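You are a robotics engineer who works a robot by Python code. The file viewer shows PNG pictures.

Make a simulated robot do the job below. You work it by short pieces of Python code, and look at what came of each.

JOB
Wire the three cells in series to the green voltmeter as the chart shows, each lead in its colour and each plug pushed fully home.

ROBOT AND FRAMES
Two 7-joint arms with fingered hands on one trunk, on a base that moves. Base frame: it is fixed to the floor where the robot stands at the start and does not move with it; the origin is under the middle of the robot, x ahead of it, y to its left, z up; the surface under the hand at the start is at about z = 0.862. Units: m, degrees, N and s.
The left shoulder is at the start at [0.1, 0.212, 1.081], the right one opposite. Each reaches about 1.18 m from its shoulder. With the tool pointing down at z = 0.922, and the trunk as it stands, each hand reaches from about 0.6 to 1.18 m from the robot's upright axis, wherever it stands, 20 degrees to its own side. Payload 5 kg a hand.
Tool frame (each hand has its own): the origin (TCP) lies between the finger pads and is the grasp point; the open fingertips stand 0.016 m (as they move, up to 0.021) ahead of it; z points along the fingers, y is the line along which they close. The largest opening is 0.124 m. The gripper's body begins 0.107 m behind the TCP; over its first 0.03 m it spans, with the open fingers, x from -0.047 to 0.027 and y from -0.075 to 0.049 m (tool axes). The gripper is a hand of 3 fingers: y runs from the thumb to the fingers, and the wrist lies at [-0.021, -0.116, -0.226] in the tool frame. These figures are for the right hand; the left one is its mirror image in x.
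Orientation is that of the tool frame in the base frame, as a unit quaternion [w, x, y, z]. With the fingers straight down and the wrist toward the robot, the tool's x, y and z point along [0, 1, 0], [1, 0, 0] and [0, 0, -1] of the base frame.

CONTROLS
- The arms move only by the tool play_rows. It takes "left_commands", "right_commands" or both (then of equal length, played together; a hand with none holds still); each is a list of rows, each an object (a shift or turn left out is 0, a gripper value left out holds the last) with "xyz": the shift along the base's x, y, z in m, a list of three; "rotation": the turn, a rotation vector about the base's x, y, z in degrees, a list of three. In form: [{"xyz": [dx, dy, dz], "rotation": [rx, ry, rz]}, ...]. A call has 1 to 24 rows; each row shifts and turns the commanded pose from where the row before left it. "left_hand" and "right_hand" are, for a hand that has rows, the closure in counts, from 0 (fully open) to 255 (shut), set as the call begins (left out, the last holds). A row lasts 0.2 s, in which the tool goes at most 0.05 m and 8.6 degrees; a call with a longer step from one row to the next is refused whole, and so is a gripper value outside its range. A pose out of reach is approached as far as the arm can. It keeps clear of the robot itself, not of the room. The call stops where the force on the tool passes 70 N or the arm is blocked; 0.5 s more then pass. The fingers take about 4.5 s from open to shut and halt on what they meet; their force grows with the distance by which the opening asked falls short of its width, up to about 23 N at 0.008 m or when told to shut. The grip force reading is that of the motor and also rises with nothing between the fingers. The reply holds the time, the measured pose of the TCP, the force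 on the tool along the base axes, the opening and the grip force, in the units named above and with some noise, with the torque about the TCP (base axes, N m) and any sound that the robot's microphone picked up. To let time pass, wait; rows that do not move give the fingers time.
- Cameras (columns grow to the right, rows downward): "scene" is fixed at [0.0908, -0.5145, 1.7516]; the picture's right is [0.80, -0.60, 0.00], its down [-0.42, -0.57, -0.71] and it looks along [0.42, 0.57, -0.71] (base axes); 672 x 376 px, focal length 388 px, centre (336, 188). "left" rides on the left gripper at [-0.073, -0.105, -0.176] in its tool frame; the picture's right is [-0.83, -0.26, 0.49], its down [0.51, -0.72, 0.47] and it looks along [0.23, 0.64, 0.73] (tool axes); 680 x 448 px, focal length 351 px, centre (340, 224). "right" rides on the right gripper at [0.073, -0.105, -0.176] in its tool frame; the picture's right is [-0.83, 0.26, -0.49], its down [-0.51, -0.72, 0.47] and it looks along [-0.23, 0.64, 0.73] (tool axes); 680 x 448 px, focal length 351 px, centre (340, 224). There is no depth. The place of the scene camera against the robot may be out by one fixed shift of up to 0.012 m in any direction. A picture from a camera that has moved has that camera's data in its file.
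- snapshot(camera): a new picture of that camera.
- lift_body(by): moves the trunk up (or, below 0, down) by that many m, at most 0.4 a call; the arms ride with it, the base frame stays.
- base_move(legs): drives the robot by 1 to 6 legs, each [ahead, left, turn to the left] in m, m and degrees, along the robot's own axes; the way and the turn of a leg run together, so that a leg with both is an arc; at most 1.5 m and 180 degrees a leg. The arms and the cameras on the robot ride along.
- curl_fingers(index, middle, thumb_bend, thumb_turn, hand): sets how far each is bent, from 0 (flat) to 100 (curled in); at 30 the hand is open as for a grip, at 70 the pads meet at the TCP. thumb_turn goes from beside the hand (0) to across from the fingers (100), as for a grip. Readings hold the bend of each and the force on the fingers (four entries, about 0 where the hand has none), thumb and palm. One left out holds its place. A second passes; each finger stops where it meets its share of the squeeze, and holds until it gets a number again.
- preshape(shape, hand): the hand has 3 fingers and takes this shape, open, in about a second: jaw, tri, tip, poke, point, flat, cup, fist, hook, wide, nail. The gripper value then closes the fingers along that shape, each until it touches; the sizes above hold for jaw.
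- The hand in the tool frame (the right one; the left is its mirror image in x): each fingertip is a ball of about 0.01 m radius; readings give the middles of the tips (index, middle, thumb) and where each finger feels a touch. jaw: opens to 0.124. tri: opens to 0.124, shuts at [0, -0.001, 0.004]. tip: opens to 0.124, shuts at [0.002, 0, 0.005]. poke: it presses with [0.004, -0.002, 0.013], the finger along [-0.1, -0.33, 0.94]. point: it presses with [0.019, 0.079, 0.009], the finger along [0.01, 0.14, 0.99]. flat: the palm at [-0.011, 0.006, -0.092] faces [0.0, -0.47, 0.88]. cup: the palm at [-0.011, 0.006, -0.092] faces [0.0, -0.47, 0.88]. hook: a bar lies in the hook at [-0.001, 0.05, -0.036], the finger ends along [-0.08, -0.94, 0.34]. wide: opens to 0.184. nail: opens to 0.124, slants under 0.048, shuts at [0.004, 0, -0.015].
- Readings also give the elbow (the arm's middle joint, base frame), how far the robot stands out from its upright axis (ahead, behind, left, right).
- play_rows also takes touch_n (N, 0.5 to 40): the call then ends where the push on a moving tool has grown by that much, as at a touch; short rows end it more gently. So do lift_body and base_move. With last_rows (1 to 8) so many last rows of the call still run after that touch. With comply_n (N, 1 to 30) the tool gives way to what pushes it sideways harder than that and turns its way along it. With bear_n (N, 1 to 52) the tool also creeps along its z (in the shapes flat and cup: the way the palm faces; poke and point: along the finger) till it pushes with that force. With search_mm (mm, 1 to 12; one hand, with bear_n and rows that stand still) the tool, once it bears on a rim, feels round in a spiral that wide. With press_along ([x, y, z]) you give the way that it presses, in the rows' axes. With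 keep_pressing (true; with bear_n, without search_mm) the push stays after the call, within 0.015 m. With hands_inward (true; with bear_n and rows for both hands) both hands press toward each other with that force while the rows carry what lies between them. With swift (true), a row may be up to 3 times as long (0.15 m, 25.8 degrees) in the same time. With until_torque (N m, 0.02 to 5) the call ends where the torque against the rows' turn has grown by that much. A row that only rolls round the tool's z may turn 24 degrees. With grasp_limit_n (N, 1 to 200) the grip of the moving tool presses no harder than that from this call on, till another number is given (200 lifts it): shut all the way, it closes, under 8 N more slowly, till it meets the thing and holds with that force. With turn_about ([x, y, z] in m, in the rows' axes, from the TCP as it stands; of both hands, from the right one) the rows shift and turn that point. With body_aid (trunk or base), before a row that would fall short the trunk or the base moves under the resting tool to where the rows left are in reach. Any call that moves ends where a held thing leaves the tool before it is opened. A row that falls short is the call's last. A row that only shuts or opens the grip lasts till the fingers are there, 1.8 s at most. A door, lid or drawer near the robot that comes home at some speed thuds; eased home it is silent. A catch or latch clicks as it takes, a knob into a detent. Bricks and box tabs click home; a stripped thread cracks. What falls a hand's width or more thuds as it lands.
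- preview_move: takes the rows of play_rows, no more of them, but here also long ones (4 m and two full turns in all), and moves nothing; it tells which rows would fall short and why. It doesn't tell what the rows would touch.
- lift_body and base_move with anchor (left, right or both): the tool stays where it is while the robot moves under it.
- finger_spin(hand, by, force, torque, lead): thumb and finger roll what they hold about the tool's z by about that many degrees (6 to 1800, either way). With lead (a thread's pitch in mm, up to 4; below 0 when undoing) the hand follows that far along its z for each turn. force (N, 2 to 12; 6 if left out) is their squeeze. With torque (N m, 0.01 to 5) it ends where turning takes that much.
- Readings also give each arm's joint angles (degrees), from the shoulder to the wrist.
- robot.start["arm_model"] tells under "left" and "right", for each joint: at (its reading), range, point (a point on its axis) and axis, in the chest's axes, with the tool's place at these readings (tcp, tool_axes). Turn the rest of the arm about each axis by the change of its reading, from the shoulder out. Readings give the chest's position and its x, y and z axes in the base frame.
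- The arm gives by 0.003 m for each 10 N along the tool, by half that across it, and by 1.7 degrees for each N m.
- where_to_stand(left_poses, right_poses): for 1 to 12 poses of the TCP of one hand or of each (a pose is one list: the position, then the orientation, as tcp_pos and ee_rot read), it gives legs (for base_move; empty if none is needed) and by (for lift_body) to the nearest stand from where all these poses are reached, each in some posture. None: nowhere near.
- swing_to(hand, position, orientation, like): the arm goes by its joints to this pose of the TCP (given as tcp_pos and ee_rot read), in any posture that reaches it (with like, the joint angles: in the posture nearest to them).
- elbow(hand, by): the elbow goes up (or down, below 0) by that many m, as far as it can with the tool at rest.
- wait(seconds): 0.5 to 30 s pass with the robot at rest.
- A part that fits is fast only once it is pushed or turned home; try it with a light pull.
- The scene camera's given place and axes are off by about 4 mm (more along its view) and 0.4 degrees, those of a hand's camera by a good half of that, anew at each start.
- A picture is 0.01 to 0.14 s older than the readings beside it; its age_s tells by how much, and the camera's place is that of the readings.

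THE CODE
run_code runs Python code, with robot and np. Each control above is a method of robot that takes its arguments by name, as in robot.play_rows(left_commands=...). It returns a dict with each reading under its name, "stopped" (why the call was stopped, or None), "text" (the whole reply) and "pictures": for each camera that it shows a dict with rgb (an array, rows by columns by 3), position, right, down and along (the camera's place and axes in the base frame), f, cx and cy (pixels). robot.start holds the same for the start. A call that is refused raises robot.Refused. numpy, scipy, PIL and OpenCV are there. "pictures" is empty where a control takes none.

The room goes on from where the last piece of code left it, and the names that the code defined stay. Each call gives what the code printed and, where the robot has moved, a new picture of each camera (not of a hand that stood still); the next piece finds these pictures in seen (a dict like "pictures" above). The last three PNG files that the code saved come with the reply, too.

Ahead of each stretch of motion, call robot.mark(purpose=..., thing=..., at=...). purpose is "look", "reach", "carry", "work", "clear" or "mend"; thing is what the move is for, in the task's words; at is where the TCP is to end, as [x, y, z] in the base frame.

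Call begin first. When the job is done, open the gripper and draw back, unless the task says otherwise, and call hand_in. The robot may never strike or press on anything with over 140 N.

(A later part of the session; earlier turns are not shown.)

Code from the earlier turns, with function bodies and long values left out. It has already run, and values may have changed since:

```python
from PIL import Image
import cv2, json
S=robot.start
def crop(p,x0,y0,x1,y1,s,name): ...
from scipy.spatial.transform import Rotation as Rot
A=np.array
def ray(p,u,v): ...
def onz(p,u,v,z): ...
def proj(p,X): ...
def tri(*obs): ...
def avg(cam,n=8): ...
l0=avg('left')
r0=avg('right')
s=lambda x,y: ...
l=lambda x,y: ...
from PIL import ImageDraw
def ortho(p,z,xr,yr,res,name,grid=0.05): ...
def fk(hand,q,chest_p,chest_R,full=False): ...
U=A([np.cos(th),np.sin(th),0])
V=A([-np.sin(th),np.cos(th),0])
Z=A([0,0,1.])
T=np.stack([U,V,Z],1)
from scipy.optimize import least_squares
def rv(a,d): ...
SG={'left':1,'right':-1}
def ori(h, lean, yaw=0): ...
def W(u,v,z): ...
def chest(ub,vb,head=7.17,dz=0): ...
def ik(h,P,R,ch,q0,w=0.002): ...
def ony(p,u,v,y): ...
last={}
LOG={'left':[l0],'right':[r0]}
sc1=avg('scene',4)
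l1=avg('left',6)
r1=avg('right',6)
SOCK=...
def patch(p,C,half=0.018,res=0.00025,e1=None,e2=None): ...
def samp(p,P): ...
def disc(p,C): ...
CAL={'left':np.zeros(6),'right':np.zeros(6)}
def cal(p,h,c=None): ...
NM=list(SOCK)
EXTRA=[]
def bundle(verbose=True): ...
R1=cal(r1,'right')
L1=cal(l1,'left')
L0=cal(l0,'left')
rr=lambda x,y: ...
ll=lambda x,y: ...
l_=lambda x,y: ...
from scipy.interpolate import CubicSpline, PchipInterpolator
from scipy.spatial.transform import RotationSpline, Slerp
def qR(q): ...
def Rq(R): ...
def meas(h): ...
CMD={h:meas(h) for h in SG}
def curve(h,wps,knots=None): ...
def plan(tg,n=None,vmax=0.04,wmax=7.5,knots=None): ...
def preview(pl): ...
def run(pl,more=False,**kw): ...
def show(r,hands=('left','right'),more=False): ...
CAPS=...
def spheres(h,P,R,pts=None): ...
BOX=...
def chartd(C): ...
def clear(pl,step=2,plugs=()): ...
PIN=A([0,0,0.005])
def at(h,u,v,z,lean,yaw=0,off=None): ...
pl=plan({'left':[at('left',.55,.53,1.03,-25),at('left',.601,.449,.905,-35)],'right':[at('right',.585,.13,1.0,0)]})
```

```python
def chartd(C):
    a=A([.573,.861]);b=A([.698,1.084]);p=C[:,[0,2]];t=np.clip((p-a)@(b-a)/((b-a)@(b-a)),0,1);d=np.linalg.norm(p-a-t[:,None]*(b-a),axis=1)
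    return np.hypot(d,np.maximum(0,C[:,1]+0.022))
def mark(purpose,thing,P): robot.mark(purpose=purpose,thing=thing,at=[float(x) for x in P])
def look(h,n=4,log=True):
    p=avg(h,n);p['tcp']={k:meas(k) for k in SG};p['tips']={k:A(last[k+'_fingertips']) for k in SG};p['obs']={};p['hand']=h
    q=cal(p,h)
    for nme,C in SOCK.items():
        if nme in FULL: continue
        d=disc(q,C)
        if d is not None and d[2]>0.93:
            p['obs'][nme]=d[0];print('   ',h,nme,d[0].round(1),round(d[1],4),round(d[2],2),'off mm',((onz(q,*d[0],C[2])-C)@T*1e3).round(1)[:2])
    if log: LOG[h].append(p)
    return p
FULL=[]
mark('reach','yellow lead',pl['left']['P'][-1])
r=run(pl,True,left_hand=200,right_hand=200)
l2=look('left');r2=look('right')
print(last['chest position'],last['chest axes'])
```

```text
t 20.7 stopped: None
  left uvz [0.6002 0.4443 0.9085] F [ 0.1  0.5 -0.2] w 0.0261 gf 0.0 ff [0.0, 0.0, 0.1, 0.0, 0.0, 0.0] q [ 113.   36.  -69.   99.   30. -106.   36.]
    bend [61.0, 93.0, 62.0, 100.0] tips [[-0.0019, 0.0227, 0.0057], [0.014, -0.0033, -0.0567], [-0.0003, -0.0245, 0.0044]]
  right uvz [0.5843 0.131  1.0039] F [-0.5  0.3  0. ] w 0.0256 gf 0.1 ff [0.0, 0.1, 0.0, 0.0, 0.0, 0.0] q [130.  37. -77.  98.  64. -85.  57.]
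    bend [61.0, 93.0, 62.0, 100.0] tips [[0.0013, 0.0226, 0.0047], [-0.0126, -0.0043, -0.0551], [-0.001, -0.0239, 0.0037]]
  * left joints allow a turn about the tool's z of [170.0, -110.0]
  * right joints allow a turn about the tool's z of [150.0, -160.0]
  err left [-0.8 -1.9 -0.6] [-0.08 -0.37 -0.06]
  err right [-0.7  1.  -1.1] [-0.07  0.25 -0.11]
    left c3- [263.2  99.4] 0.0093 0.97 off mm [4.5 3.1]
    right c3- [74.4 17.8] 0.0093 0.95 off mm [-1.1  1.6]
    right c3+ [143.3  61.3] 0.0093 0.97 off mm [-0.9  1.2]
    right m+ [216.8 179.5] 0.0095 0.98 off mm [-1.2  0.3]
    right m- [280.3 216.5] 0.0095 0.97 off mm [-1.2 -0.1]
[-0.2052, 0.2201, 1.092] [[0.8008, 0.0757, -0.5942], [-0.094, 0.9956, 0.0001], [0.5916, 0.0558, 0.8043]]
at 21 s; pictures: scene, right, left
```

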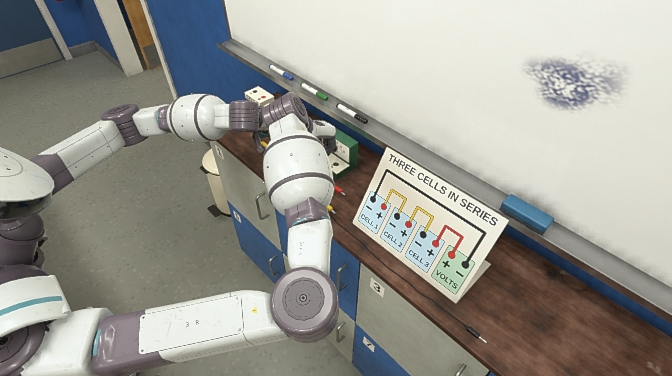

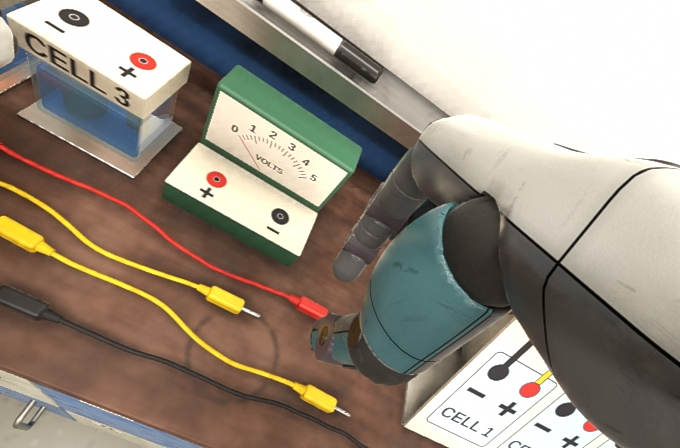

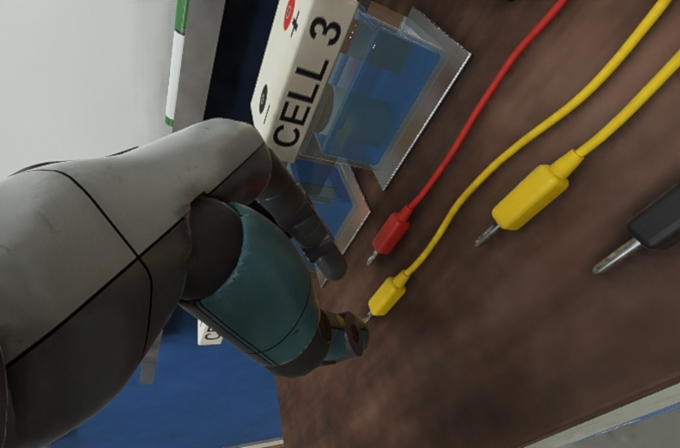

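```python
bundle()
def mosaic(items,name,half=24,s=8,cols=4):
    ims=[]
    for it in items:
        p,uv=it[0],it[1];x0,y0=int(round(uv[0]))-half,int(round(uv[1]))-half
        im=Image.fromarray(p['rgb']).crop((x0,y0,x0+2*half,y0+2*half)).resize((2*half*s,2*half*s),Image.BICUBIC)
        if p.get('hand')=='left' or p.get('gain'): im=im.point(lambda v:int(255*(v/255)**0.7))
        d=ImageDraw.Draw(im,'RGBA')
        for x in range(x0,x0+2*half):
            if x%10==0: d.line([((x-x0)*s,0),((x-x0)*s,8)],fill='cyan');d.text(((x-x0)*s+2,8),str(x),fill='cyan')
        for y in range(y0,y0+2*half):
            if y%10==0: d.line([(0,(y-y0)*s),(8,(y-y0)*s)],fill='cyan');d.text((10,(y-y0)*s-4),str(y),fill='cyan')
        for poly in (it[2] if len(it)>2 else [A([uv])]):
            pp=[tuple(x) for x in (A(poly)-[x0,y0])*s]
            if len(pp)==1: d.ellipse([pp[0][0]-2,pp[0][1]-2,pp[0][0]+2,pp[0][1]+2],fill=(0,255,0,255))
            else: d.line(pp+pp[:1],fill=(0,255,0,170))
        ims.append(im)
    w=ims[0].width;cols=min(cols,len(ims));M=Image.new('RGB',(w*cols,w*int(np.ceil(len(ims)/cols))))
    for i,im in enumerate(ims): M.paste(im,(w*(i%cols),w*(i//cols)))
    M.save(name)
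k=np.arange(200)+.5;ph=np.arccos(1-k/100);tt=np.pi*(1+5**.5)*k;SPH=np.c_[np.cos(tt)*np.sin(ph),np.sin(tt)*np.sin(ph),np.cos(ph)]
def hull(p,X): return cv2.convexHull(proj(p,X).astype(np.float32))[:,0]
DIM=dict(L=.032,w=.012,h=.012,r=.0025,pin=.018)
def plugpts(F,R,D=None):  # F: middle of front face, R[:,0]: pin direction, R[:,1]: pinch axis
    D=D or DIM;r=D['r']
    c=A([[x,y,z] for x in(-r,-D['L']+r) for y in(-1*(D['w']/2-r),D['w']/2-r) for z in(-(D['h']/2-r),D['h']/2-r)])
    body=(c[:,None]+SPH[None]*r).reshape(-1,3);pin=(A([[0.002,0,0],[D['pin']-.002,0,0]])[:,None]+SPH[None]*.002).reshape(-1,3)
    return F+body@R.T,F+pin@R.T
def plugov(p,F,R): return [hull(p,x) for x in plugpts(F,R)]
def flat(sign,ang=0):
    a=rv(Z,ang)@V*sign;b=rv(Z,ang)@U;return np.stack([a,b,np.cross(a,b)],1)
PL={'AL':(W(.6046,.466,.868),flat(1)),'RL':(W(.6365,.437,.868),flat(1)),'BL':(W(.582,.352,.868),flat(1,-4)),'KL':(W(.54,.317,.868),flat(1)),'AR':(W(.607,.164,.868),flat(-1,2)),'BR':(W(.564,.049,.868),flat(-1,-3)),'RR':(W(.639,.085,.868),flat(-1))}
L2=cal(l2,'left');R2=cal(r2,'right');R1=cal(r1,'right');L1=cal(l1,'left');L0=cal(l0,'left')
mosaic([(p,proj(p,PL[n][0]-.007*PL[n][1][:,0]),plugov(p,*PL[n])) for p,n in [(L2,'AL'),(L2,'RL'),(L2,'BL'),(L2,'KL'),(R2,'AR'),(R2,'BR')]],'a.png',60,4,3)
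def tipov(p,h): 
    P,R=p['tcp'][h];return [hull(p,P+R@t+SPH*.01) for t in p['tips'][h][[0,2]]]
mosaic([(L2,(340,300),tipov(L2,'left')),(R2,(340,300),tipov(R2,'right'))],'b.png',75,5)
```

```text
rms 0.65 n 58
cal [  2.1   1.1  -2.6   0.8  -4.5 -12.    0.4  -2.1   2.    0.5  -4.2  -2.1] sd [1.4 1.5 1.1 1.9 2.4 1.1 1.2 1.7 1.4 0.9 0.9 1.6]
{'c1-': [0.7117, 0.6385, 0.9578], 'c1+': [0.7121, 0.5846, 0.9578], 'c2-': [0.7126, 0.5136, 0.9578], 'c2+': [0.713, 0.4595, 0.9578], 'c3-': [0.7135, 0.3886, 0.9578], 'c3+': [0.7141, 0.3344, 0.9578], 'm+': [0.7008, 0.2455, 0.8896], 'm-': [0.7014, 0.1745, 0.8896]} [2.  1.  2.  1.  1.9 1.  1.9 1.  1.8 1.  1.8 1.1 1.9 1.1 1.9 1.2 1.1 1.4]
at 21 s; pictures: a.png, b.png
```

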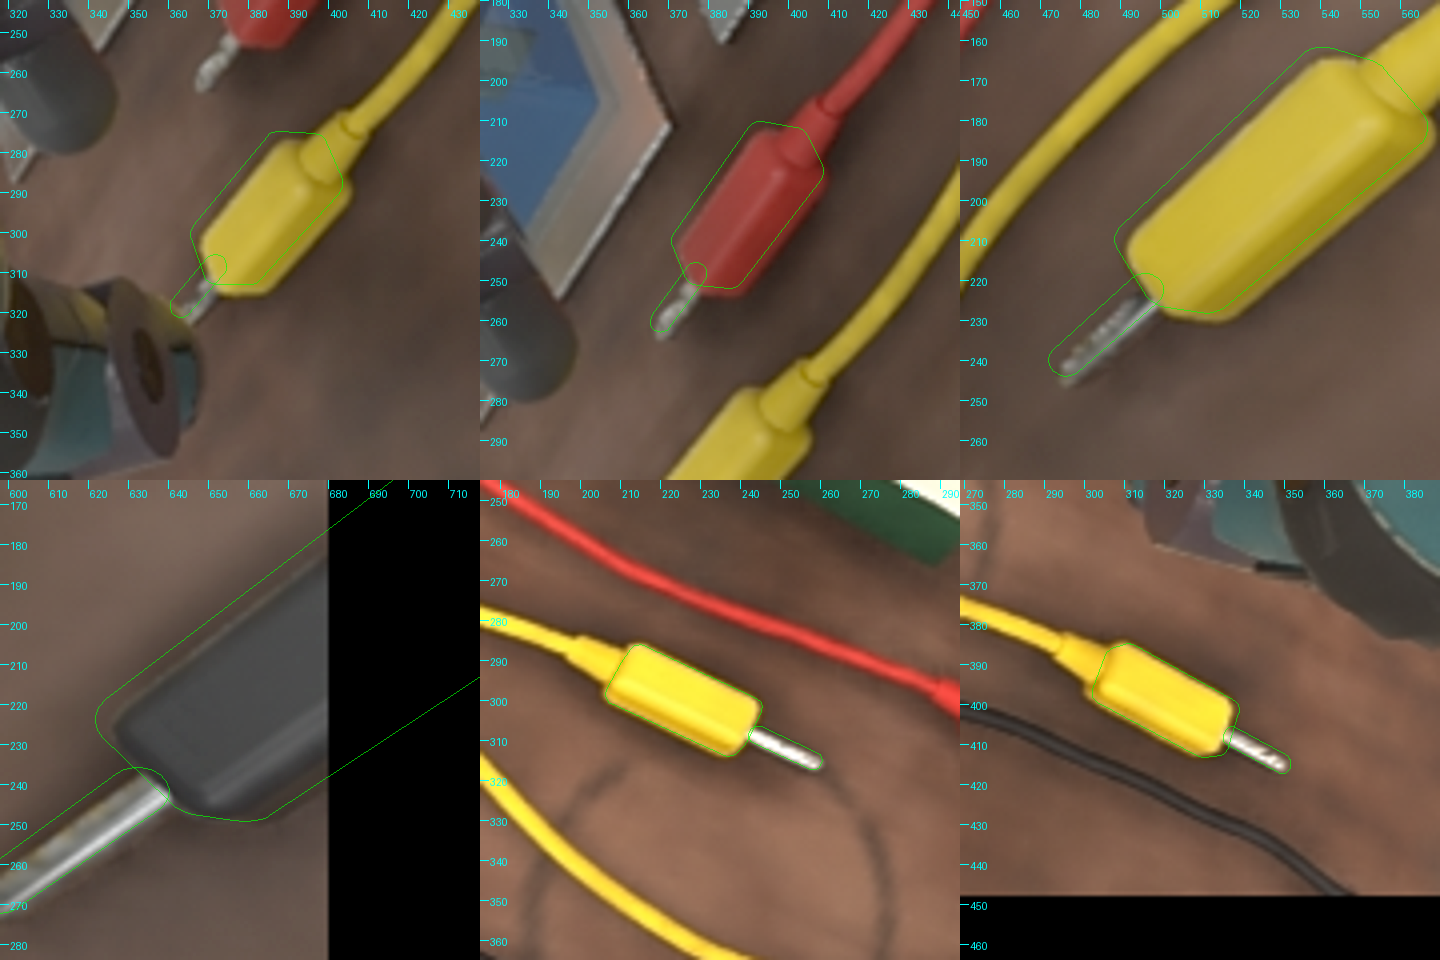

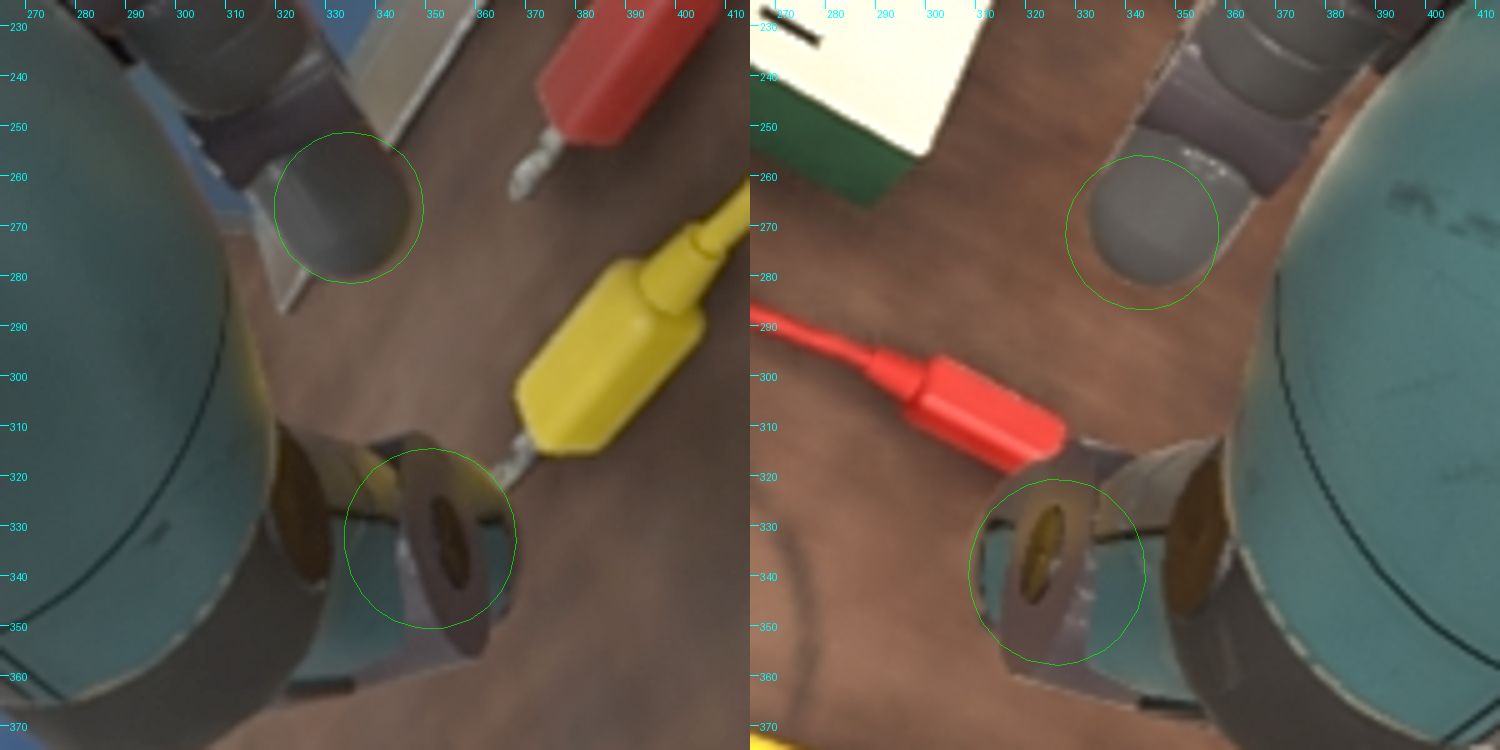

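```python
def corners(F,R,D=None):
    D=D or DIM;r=D['r']
    return F+A([[x,y,z] for x in(-r,-D['L']+r) for y in(-(D['w']/2-r),D['w']/2-r) for z in(-(D['h']/2-r),D['h']/2-r)])@R.T
def support(p,C,r,N):
    # outline of spheres C, radius r, along picture normals N
    uv=proj(p,C);z=(C-A(p['position']))@A(p['along']);d=uv@N.T
    t=((uv-[p['cx'],p['cy']])@N.T)/p['f']
    return (d+(r*p['f']/z)[:,None]*np.sqrt(1+t*t)).max(0)
def edges(p,F,R,col,rng=4,step=2.0):
    H=hull(p,plugpts(F,R)[0]).astype(float);c=H.mean(0);H2=np.r_[H,H[:1]];sl=np.r_[0,np.cumsum(np.linalg.norm(np.diff(H2,axis=0),axis=1))]
    ss=np.arange(0,sl[-1],step);g=lambda s_:np.c_[np.interp(s_%sl[-1],sl,H2[:,0]),np.interp(s_%sl[-1],sl,H2[:,1])]
    X=g(ss);Tn=g(ss+1)-g(ss-1);N=np.c_[Tn[:,1],-Tn[:,0]];N/=np.linalg.norm(N,axis=1)[:,None];N*=np.sign(((X-c)*N).sum(1))[:,None]
    tt=np.arange(-rng-2,rng+2.01,0.25);Q=(X[:,None]+N[:,None]*tt[None,:,None]).astype(np.float32)
    I=cv2.remap(p['rgb'].astype(np.float32),Q[...,0]-.5,Q[...,1]-.5,cv2.INTER_CUBIC)
    Rr,G,B=I[...,0],I[...,1],I[...,2]
    if col=='y': m=G-B;ins=m/(G+10)>0.42
    elif col=='r': m=Rr-G;ins=m/(Rr+10)>0.5
    else: m=-Rr;ins=(Rr-B)/(Rr+10)<0.2
    E=[];NN=[]
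    for i in range(len(X)):
        if not(3<X[i,0]<2*p['cx']-3 and 3<X[i,1]<2*p['cy']-3): continue
        d=m[i,:-8]-m[i,8:];j=d[4:-4].argmax()+8
        a,b=m[i,j-8],m[i,j+8]
        if not ins[i,j-8] or (ins[i,j+8] and col!='k') or a-b<(25 if col!='k' else 18): continue
        seg=np.clip((m[i,j-8:j+9]-b)/(a-b),0,1);t=tt[j-8]+0.25*(seg.sum()-.5)
        E.append(X[i]+N[i]*t);NN.append(N[i])
    return A(E).reshape(-1,2),A(NN).reshape(-1,2)
def eres(p,F,R,EN,D=None): 
    D=D or DIM; return support(p,corners(F,R,D),D['r'],EN[1])-(EN[0]*EN[1]).sum(1)
TIPOBS=[(l2,'left',A([333.3,266.5])),(r2,'right',A([346.2,268.3]))]
EXTRA[:]=[lambda c,P:np.ravel([(proj(cal(p,h,c[h]),p['tcp'][h][0]+p['tcp'][h][1]@p['tips'][h][0])-uv)/0.8 for p,h,uv in TIPOBS])]
bundle()
l0['hand']=l1['hand']='left';r0['hand']=r1['hand']='right'
views={'AL':[l1,l2,r1],'RL':[l0,l1,l2,r1],'BL':[l0,l2,r1,r2],'AR':[r1,r2],'RR':[r0,r1,r2]}
names=list(views);y0=np.r_[np.ravel([[*(PL[n][0]@T)[:2]*1e3,0] for n in names]),868,32,12,12,2.5]
def unp(y): return {n:(W(y[3*i]*1e-3,y[3*i+1]*1e-3,y[-5]*1e-3),rv(Z,y[3*i+2])@PL[n][1]) for i,n in enumerate(names)},dict(L=y[-4]*1e-3,w=y[-3]*1e-3,h=y[-2]*1e-3,r=y[-1]*1e-3,pin=.018)
x0=np.r_[CAL['left']*1e3,CAL['right']*1e3,np.ravel([(SOCK[n]@T)[:2] for n in NM])*1e3,SOCK['c1-'][2]*1e3,SOCK['m+'][2]*1e3,y0]
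def unpack(x): return {'left':x[:6]*1e-3,'right':x[6:12]*1e-3},{n:W(x[12+2*i]*1e-3,x[13+2*i]*1e-3,x[28 if n[0]=='c' else 29]*1e-3) for i,n in enumerate(NM)}
for it in range(2):
    c,P=unpack(x0);pp,D=unp(x0[30:])
    ED=[(n,p,edges(cal(p,p['hand'],c[p['hand']]),*pp[n],'r' if n[0]=='R' else 'y',4 if it==0 else 2)) for n in names for p in views[n]]
    def f(x):
        c,P=unpack(x);pp,D=unp(x[30:]);res=[]
        for h in LOG:
            for p in LOG[h]:
                if p['obs']: ns=list(p['obs']);res+=list(((proj(cal(p,h,c[h]),A([P[n] for n in ns]))-A([p['obs'][n] for n in ns]))/0.3).ravel())
        for h in c: res+=list(c[h][:3]/0.002)+list(c[h][3:]/np.radians(0.25))
        res+=list(EXTRA[0](c,P))
        for n,p,EN in ED: res+=list(eres(cal(p,p['hand'],c[p['hand']]),*pp[n],EN,D)/1.2)
        return A(res)
    s_=least_squares(f,x0,loss='soft_l1',max_nfev=15);x0=s_.x
    print(np.sqrt(np.mean(s_.fun**2)),x0.round(1),np.sqrt(np.diag(np.linalg.inv(s_.jac.T@s_.jac))).round(1))
c,P=unpack(x0);CAL.update(c);SOCK.update(P);pp,D=unp(x0[30:]);PL.update(pp)
print({n:(PL[n][0]@T,PL[n][1][:,0]@T) for n in PL});print(s_.fun[:62].round(1))
COV=np.linalg.inv(s_.jac.T@s_.jac)[:30,:30];X30=x0[:30].copy()
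```

```text
rms 0.72 n 62
cal [  3.7   1.4  -2.8   0.1  -5.4 -11.1  -0.6  -0.6   2.5   0.1  -3.6  -0.7] sd [0.8 0.6 0.7 1.2 2.  0.8 0.6 0.5 0.8 0.8 0.8 1.5]
{'c1-': [0.7111, 0.638, 0.9566], 'c1+': [0.7114, 0.5841, 0.9566], 'c2-': [0.7117, 0.5131, 0.9566], 'c2+': [0.7121, 0.4591, 0.9566], 'c3-': [0.7125, 0.3882, 0.9566], 'c3+': [0.713, 0.334, 0.9566], 'm+': [0.6998, 0.2452, 0.8883], 'm-': [0.7001, 0.1743, 0.8883]} [1.  0.6 1.  0.6 0.9 0.5 0.8 0.5 0.8 0.5 0.8 0.5 1.  0.5 1.  0.5 0.6 1.1]
0.6522972998326658 [  3.2  -0.1  -2.6  -3.8  -2.5 -11.   -1.5  -0.6   4.4  -2.   -3.2   0.2 711.3 636.7 711.5 583.  711.3 512.5 711.8 458.4 712.5 387.3 712.8 333.1
 698.7 244.6 698.9 174.3 955.3 888.5 602.1 464.4   0.6 634.3 436.    0.6 580.8 351.1  -0.5 605.7 164.9   0.2 636.4  86.9   0.7 866.2  31.6  12.
  13.    3.9] [0.8 0.5 0.5 0.8 1.3 0.8 0.5 0.5 0.9 0.7 0.9 0.9 0.9 0.7 0.9 0.6 0.7 0.6 0.7 0.5 0.7 0.5 0.7 0.5 0.8 0.5 0.9 0.5 0.8 1.  0.7 0.7 1.  0.7 0.6 0.7 0.6
 0.5 0.7 0.6 0.6 0.9 0.6 0.6 0.9 0.7 0.5 0.3 0.7 0.6]
0.5220850818899984 [  3.   -0.2  -2.4  -4.3  -2.1 -10.7  -1.5  -0.4   4.6  -1.9  -3.5   0.2 711.3 636.8 711.5 583.  711.4 512.5 711.9 458.4 712.5 387.3 712.9 333.1
 698.7 244.6 698.9 174.2 955.  888.2 601.4 464.6   1.8 634.1 436.4   1.6 580.5 351.3   0.4 605.3 164.7  -0.9 636.1  86.7  -0.2 866.2  32.1  11.8
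  11.8   3.2] [0.7 0.5 0.5 0.7 1.1 0.7 0.5 0.5 0.8 0.7 0.9 0.9 0.9 0.6 0.8 0.6 0.7 0.6 0.7 0.5 0.6 0.4 0.6 0.4 0.7 0.5 0.8 0.5 0.7 1.  0.7 0.7 0.8 0.7 0.6 0.7 0.6
 0.5 0.5 0.6 0.5 0.9 0.6 0.6 0.9 0.6 0.4 0.4 0.6 0.5]
{'AL': (array([0.6014, 0.4646, 0.8662]), array([-0.0312,  0.9995,  0.    ])), 'RL': (array([0.6341, 0.4364, 0.8662]), array([-0.0276,  0.9996,  0.    ])), 'BL': (array([0.5805, 0.3513, 0.8662]), array([0.0632, 0.998 , 0.    ])), 'KL': (array([0.54 , 0.317, 0.868]), array([-0.,  1.,  0.])), 'AR': (array([0.6053, 0.1647, 0.8662]), array([ 0.0199, -0.9998,  0.    ])), 'BR': (array([0.564, 0.049, 0.868]), array([-0.0523, -0.9986,  0.    ])), 'RR': (array([0.6361, 0.0867, 0.8662]), array([-0.0028, -1.    ,  0.    ]))}
[ 1.5 -0.7  0.8 -0.3 -0.   0.3 -0.1  0.5 -0.2  0.7  0.4 -2.4  0.3 -1.7 -0.4 -0.1 -0.3 -0.2 -0.5 -0.3  7.3 -0.1 -0.6 -0.3 -0.6 -0.2 -1.8 -0.3 -0.7
 -0.4  0.1 -0.7  0.9 -0.7  1.2  0.1  1.5  0.2 -0.2  0.2 -0.   0.2  0.1 -0.  -0.5 -0.2  1.5 -0.1 -1.2 -1.  -0.5 -2.5 -0.7 -0.2  2.3 -0.4 -0.8  0.
 -0.7  0.2  0.2  0.3]
at 21 s; pictures: none, as the robot has not moved
```

```python
DIM['r']=.003; l2['obs']={}
def pinch(h):
    t=A(last[h+'_fingertips']);return (t[0]+t[2])/2+A([0,.0008,0])
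def tipsW(h):
    P,R=meas(h);return (P+A(last[h+'_fingertips'])@R.T)@T
def line(h,P,R=None,n=6):
    P0,R0_=CMD[h];R=R0_ if R is None else R
    Ps=np.linspace(P0,P,n+1);Rs=Slerp([0,1],Rot.from_matrix([R0_,R]))(np.linspace(0,1,n+1))
    return dict(P=Ps,R=Rs.as_matrix(),rows=[{'xyz':a.tolist(),'rotation':b.tolist()} for a,b in zip(np.diff(Ps,axis=0),np.degrees((Rs[1:]*Rs[:-1].inv()).as_rotvec()))])
def sag(h): return meas(h)[0]-CMD[h][0]
P,R=at('left',.5995,.4486,.868,-35,0,pinch('left'))
mark('reach','yellow lead',P)
r=run({'left':line('left',P-sag('left'),R,10)},True,left_hand=210,touch_n=3)
print(tipsW('left'))
```

```text
t 23.3 stopped: stopped in row 10 (left hand): the force on the tool changed by as much as was asked; the commanded pose now lies on the row's line, as far along as the tool got
  left uvz [0.6008 0.4481 0.878 ] F [0.9 0.1 1.4] w 0.0224 gf 0.0 ff [0.6, 0.1, 0.1, 0.1, 0.0, 0.0] q [ 111.   36.  -70.  100.   28. -105.   37.]
    bend [62.0, 93.0, 63.0, 100.0] tips [[-0.0013, 0.02, 0.0049], [0.0128, -0.0039, -0.056], [0.0001, -0.021, 0.0034]]
  * left_touch [[-0.0059, 0.0228, 0.0173], None, None]
  * left joints allow a turn about the tool's z of [170.0, -110.0]
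  * stopped in row 10 (left hand) the force on the tool changed by as much as was asked; the commanded pose now lies on the row's line, as far along as the tool got
  err left [ 0.5 -0.4  4.6] [ 0.03 -0.32  0.04]
[[0.6209 0.4499 0.8734]
 [0.5966 0.4264 0.9312]
 [0.5798 0.4501 0.8752]]
at 23 s; pictures: scene, left
```

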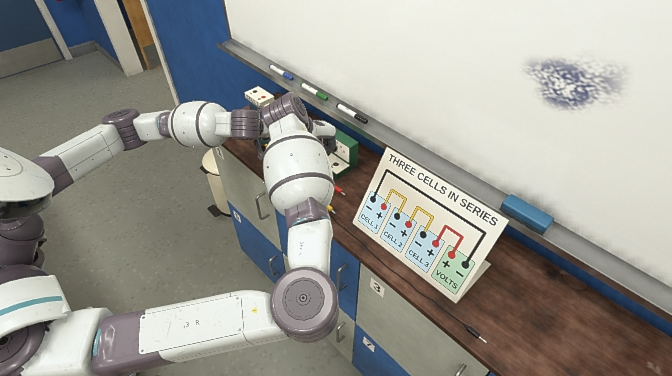

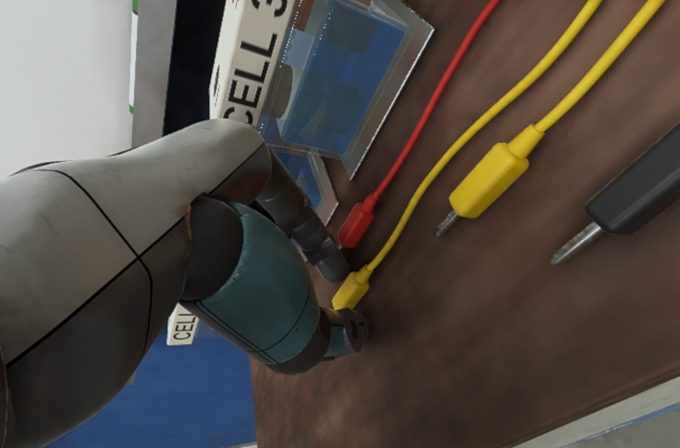

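```python
def still(h,n): return line(h,CMD[h][0],None,n)
def touchW(h):
    P,R=meas(h);return [None if t is None else ((P+R@A(t))@T).round(4) for t in last.get(h+'_touch',[])]
r=run({'left':still('left',6)},True,left_hand=255,grasp_limit_n=14,bear_n=4,press_along=[0,0,-1])
print(tipsW('left'),touchW('left'))
l3=look('left',log=False);L3=cal(l3,'left')
mosaic([(L3,(345,295),[]),(L3,(345,295),plugov(L3,*PL['AL'])+plugov(L3,*PL['RL']))],'a.png',60,6)
```

```text
t 25.4 stopped: None
  left uvz [0.5999 0.4479 0.8795] F [0.5 0.1 2.4] w 0.0054 gf 14.0 ff [15.1, 0.0, 0.0, 0.1, 11.8, 0.1] q [ 111.   36.  -70.  100.   28. -105.   37.]
    bend [67.0, 100.0, 68.0, 100.0] tips [[-0.0026, 0.0118, 0.0046], [0.0138, -0.0037, -0.0689], [0.0, -0.0141, 0.0029]]
  * left_mean force [0.54, 0.48, 3.79]
  * left_touch [[-0.0026, 0.0064, 0.0077], None, [-0.0021, -0.0054, 0.0067]]
  * right_mean force [-0.2, 0.12, 0.25]
  * left joints allow a turn about the tool's z of [170.0, -110.0]
  err left [-0.9 -0.2  1.5] [-0.08 -0.07 -0.02]
[[0.6117 0.4484 0.8743]
 [0.5958 0.4198 0.9439]
 [0.5858 0.4496 0.877 ]] [array([0.6064, 0.4502, 0.8717]), None, array([0.5945, 0.45  , 0.8728])]
at 25 s; pictures: scene, left, a.png
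```

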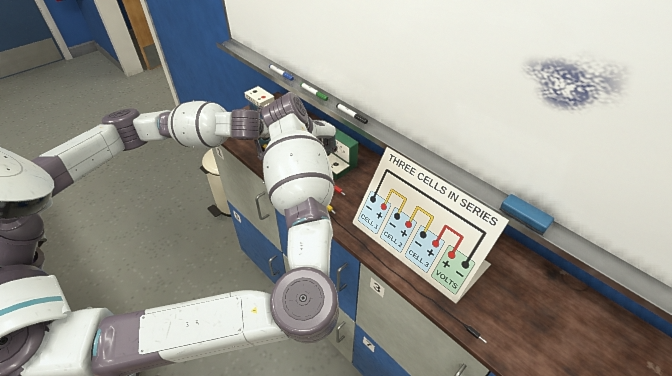

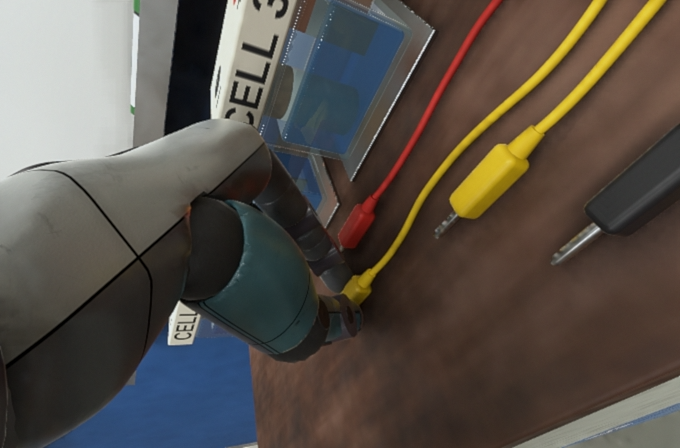

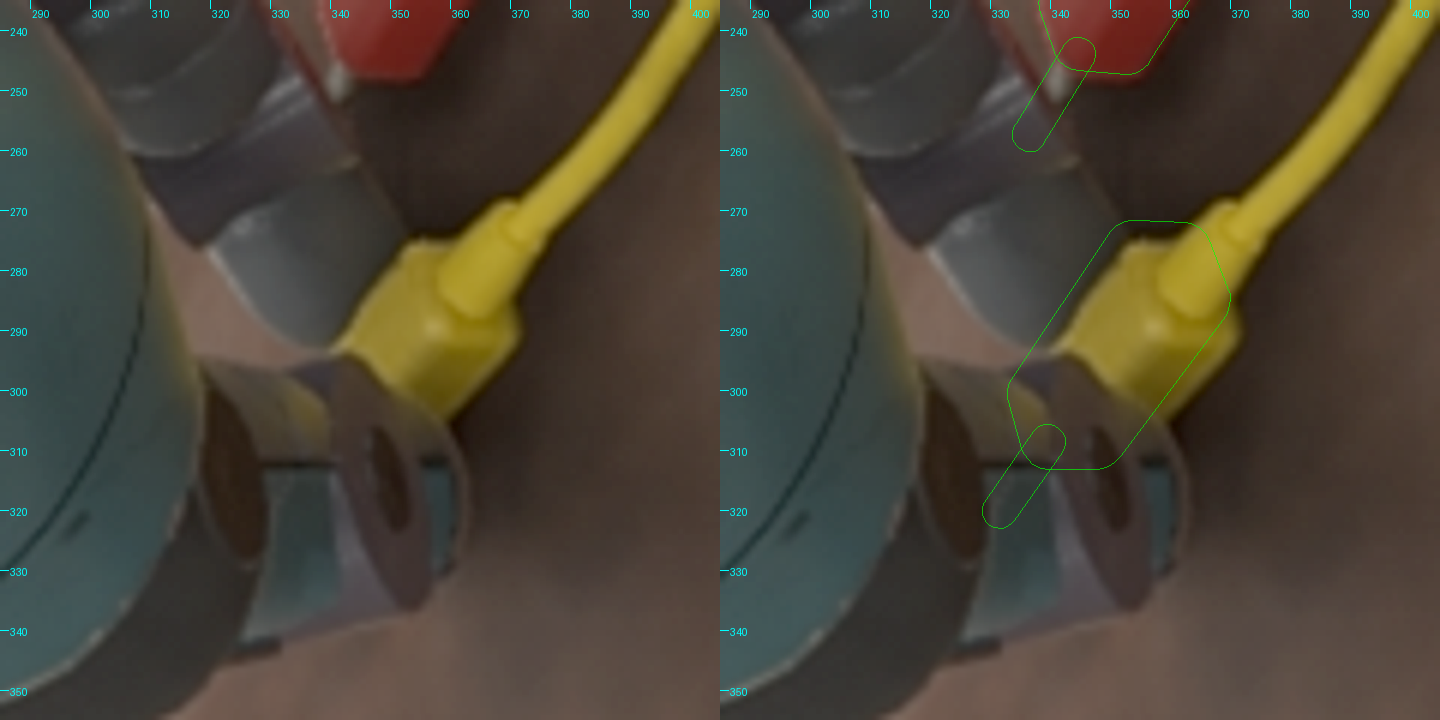

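```python
pl=plan({'left':[at('left',.6,.449,.895,-33),at('left',.6,.447,.925,-5)]},vmax=.01,wmax=6)
mark('carry','yellow lead',pl['left']['P'][-1])
r=run(pl,True);print(tipsW('left'))
l4=look('left',log=False);L4=cal(l4,'left')
r=robot.wait(seconds=1.5);show(r,['left'],True)
l5=look('left',log=False);L5=cal(l5,'left')
mosaic([(L4,(345,295),[]),(L5,(345,295),[])],'a.png',60,6)
```

```text
t 28.0 stopped: None
  left uvz [0.601  0.4467 0.9293] F [-0.4  0.2 -0.5] w 0.0055 gf 6.2 ff [5.8, 0.1, 0.1, 0.0, 5.5, 0.0] q [106.  42. -51. 100.  47. -94.  42.]
    bend [66.0, 100.0, 68.0, 100.0] tips [[-0.0023, 0.0132, 0.0062], [0.0134, -0.0024, -0.0708], [0.0, -0.0141, 0.0029]]
  * left_touch [[-0.0042, 0.006, 0.0057], None, [-0.0021, -0.0062, 0.0052]]
  * left joints allow a turn about the tool's z of [190.0, -140.0]
  err left [ 1.   0.1 -0.7] [-0.11  0.2  -0.34]
[[0.6141 0.4448 0.9229]
 [0.5988 0.454  1.001 ]
 [0.5868 0.447  0.9265]]
    left c3- [338.7 108.4] 0.0093 0.98 off mm [ 1.3 -1.7]
    left c3+ [402.5  56.2] 0.0094 0.98 off mm [ 1.4 -2.3]
    left m+ [557.   51.2] 0.0095 0.97 off mm [ 1.1 -3.1]
t 29.6 stopped: None
  left uvz [0.601  0.4467 0.9294] F [-0.3  0.4  0.5] w 0.0055 gf 6.3 ff [5.8, 0.1, 0.0, 0.0, 5.5, 0.0] q [106.  42. -51. 100.  47. -94.  42.]
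    bend [66.0, 100.0, 68.0, 100.0] tips [[-0.0023, 0.0132, 0.0062], [0.0134, -0.0024, -0.0708], [0.0, -0.0141, 0.0029]]
  * left_mean force [-0.06, 0.1, -0.07]
  * left_touch [[-0.0035, 0.0063, 0.0059], None, [-0.0023, -0.0057, 0.0055]]
  * right_mean force [-0.08, 0.03, 0.16]
    left c3- [338.6 108.6] 0.0093 0.97 off mm [ 1.3 -1.7]
    left c3+ [402.4  56.3] 0.0094 0.98 off mm [ 1.4 -2.3]
    left m+ [556.9  51.2] 0.0095 0.97 off mm [ 1.1 -3.1]
at 30 s; pictures: scene, left, a.png
```

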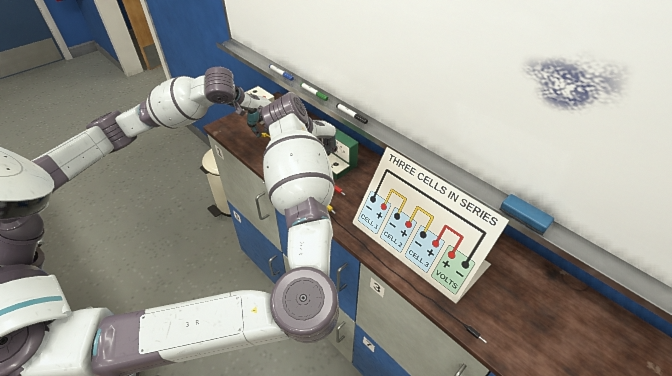

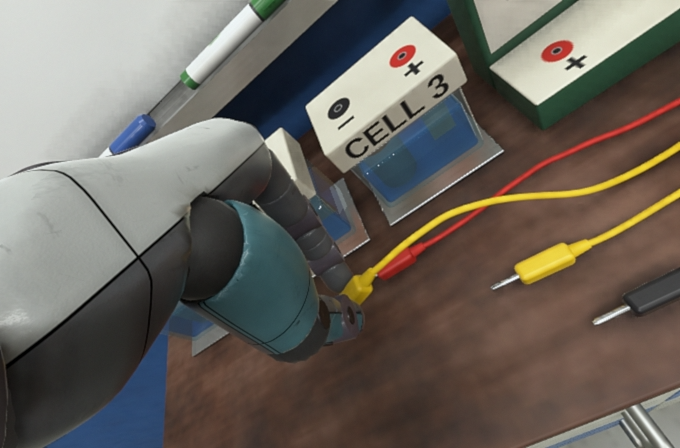

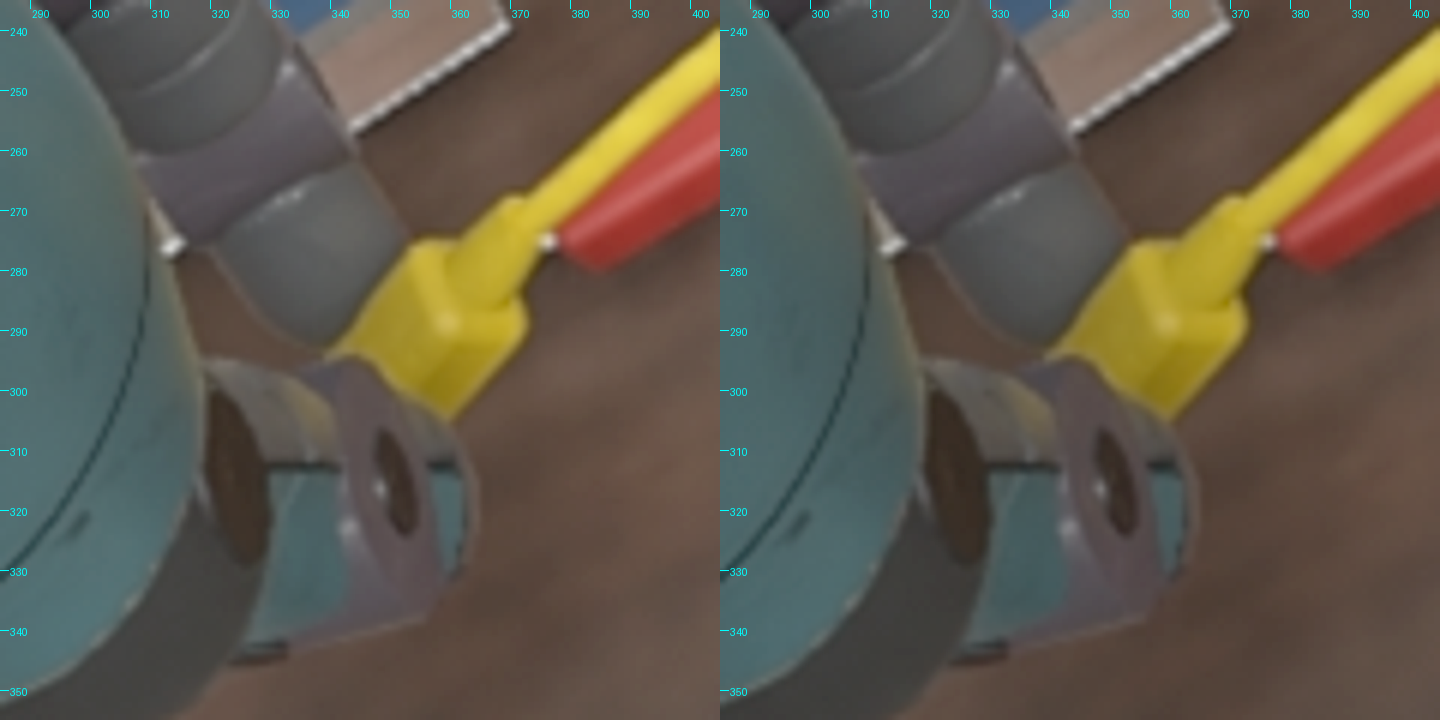

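```python
LOG['left'].append(l5)
pl=plan({'left':[at('left',.6,.48,1.0,55,0)],'right':[at('right',.585,.32,.94,25,0)]},vmax=.025,wmax=6)
clear(pl);pr=preview(pl)
if 'every row is in reach' in pr['text']:
    mark('carry','yellow lead',pl['left']['P'][-1])
    r=run(pl,True);l6=look('left');r6=look('right')
```

```text
clr ('left', 'cells') 0.034 idx2 0
  clr hh 0.118 cam cam 0
  q {'left': [88.0, 54.0, -30.0, 95.0, 91.0, -59.0, 44.0], 'right': [117.0, 27.0, -70.0, 97.0, 57.0, -71.0, 75.0]}
14 rows; every row is in reach
left fingertips at the last pose, as now bent (base frame): [[0.55, 0.55, 1.001], [0.525, 0.62, 1.032], [0.522, 0.551, 1.0]]
right fingertips at the last pose, as now bent (base frame): [[0.563, 0.395, 0.94], [0.541, 0.353, 0.989], [0.516, 0.387, 0.941]]
t 32.8 stopped: None
  left uvz [0.6019 0.4849 1.0027] F [ 0.3 -0.6  0. ] w 0.0056 gf 6.7 ff [5.5, 0.1, 0.0, 0.0, 5.0, 0.0] q [ 85.  48. -21.  94.  86. -65.  44.]
    bend [66.0, 100.0, 68.0, 100.0] tips [[-0.0023, 0.0132, 0.0062], [0.0134, -0.0024, -0.0708], [0.0005, -0.0144, 0.0038]]
  right uvz [0.5842 0.3179 0.9456] F [ 0.4 -0.   0. ] w 0.0256 gf 0.0 ff [0.1, 0.0, 0.0, 0.1, 0.0, 0.0] q [119.  28. -73.  97.  59. -69.  76.]
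    bend [61.0, 93.0, 62.0, 100.0] tips [[0.0013, 0.0226, 0.0047], [-0.0126, -0.0043, -0.0551], [-0.001, -0.0239, 0.0037]]
  * left_touch [[-0.0021, 0.0054, 0.0064], None, [-0.0024, -0.0056, 0.006]]
  * left joints allow a turn about the tool's z of [120.0, -160.0]
  * right joints allow a turn about the tool's z of [130.0, -210.0]
  err left [ 1.9  0.8 -0.2] [ 0.08 -0.22 -0.39]
  err right [-0.8 -0.   1.1] [0.06 0.39 0.06]
    left c3- [375.6 228. ] 0.0094 0.98 off mm [ 2.3 -6.2]
    left c3+ [416.4 232.3] 0.0092 0.98 off mm [ 2.2 -7.4]
    left m+ [446.3 280.2] 0.0092 0.95 off mm [ 1.  -8.6]
    right c2- [166.   98.1] 0.0088 0.94 off mm [2.3 0.3]
    right c2+ [224.4 112.4] 0.009 0.96 off mm [1.7 0.3]
    right c3- [305.1 131.8] 0.0091 0.95 off mm [1.4 0. ]
    right c3+ [369.2 147.2] 0.0091 0.96 off mm [ 1.3 -0.2]
at 34 s; pictures: scene, right, left
```

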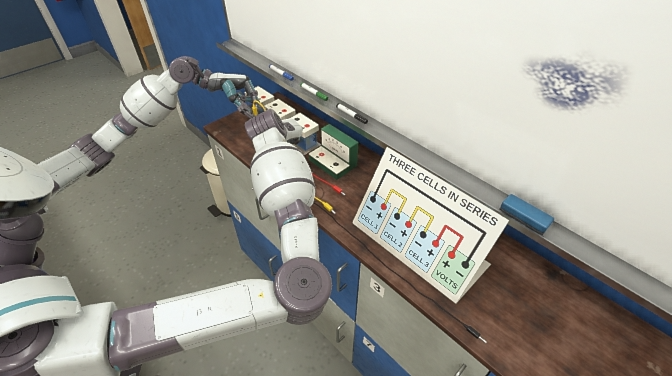

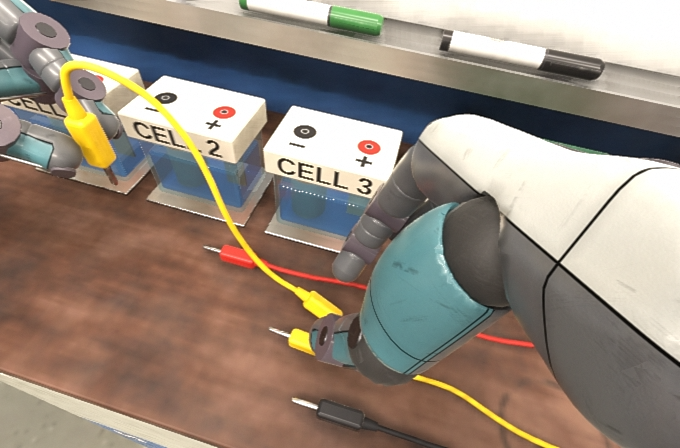

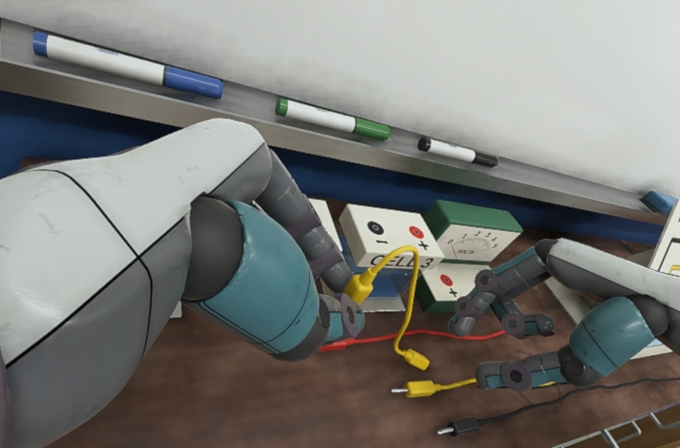

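```python
def report():
    for h in LOG:
        for i,p in enumerate(LOG[h]):
            q=cal(p,h);print(h,i,{n:(proj(q,SOCK[n])-uv).round(1).tolist() for n,uv in p['obs'].items()})
    for e in EXTRA: print(e(CAL,SOCK).round(1))
r6['obs'].pop('c2-',None)
bundle();report()
L6=cal(l6,'left');R6=cal(r6,'right')
mosaic([(R6,(80,135),[]),(R6,(315,305),[]),(L6,(415,360),[]),(L6,(480,340),[])],'a.png',60,5,2)
```

```text
rms 1.57 n 78
cal [ -0.5   0.   -4.7  -3.3   7.1 -15.7  -1.7  -1.3   1.4  -2.7   0.3   0.8] sd [0.3 0.4 0.5 0.8 0.9 0.6 0.4 0.4 0.5 0.8 0.9 0.9]
{'c1-': [0.709, 0.6342, 0.9599], 'c1+': [0.7091, 0.5807, 0.9599], 'c2-': [0.7088, 0.5106, 0.9599], 'c2+': [0.7096, 0.4563, 0.9599], 'c3-': [0.7098, 0.3856, 0.9599], 'c3+': [0.7103, 0.3318, 0.9599], 'm+': [0.6944, 0.2438, 0.8964], 'm-': [0.694, 0.1748, 0.8964]} [0.8 0.5 0.8 0.5 0.7 0.4 0.7 0.4 0.6 0.3 0.6 0.3 0.7 0.4 0.8 0.4 0.3 0.5]
left 0 {'c2-': [0.2, -0.3], 'c2+': [0.3, -0.6], 'c3-': [0.3, 0.1], 'c3+': [0.0, 0.3], 'm+': [0.7, 0.9]}
left 1 {'c1-': [0.2, -1.6], 'c1+': [0.1, -1.1], 'c2-': [-0.1, -0.1], 'c2+': [-0.1, -0.0], 'c3-': [-0.3, 0.6]}
left 2 {}
left 3 {'c3-': [-0.1, -0.5], 'c3+': [0.0, 0.2], 'm+': [-0.1, 0.1]}
left 4 {'c3-': [0.1, 0.3], 'c3+': [-0.8, 0.3], 'm+': [-0.4, -0.1]}
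right 0 {}
right 1 {'c1-': [-0.3, -0.1], 'c1+': [-0.3, -0.0], 'c2-': [-0.6, 0.1], 'c2+': [0.1, 0.1], 'c3-': [0.2, 0.1], 'c3+': [0.4, 0.1], 'm+': [0.6, 0.1], 'm-': [0.2, 0.1]}
right 2 {'c3-': [0.2, -0.2], 'c3+': [0.7, 0.0], 'm+': [0.4, -0.3], 'm-': [-0.1, -0.1]}
right 3 {'c2+': [-0.7, -0.0], 'c3-': [-0.4, 0.2], 'c3+': [-0.1, 0.0]}
[ 1.6 -0.3 -1.1  0.9]
at 34 s; pictures: a.png
```

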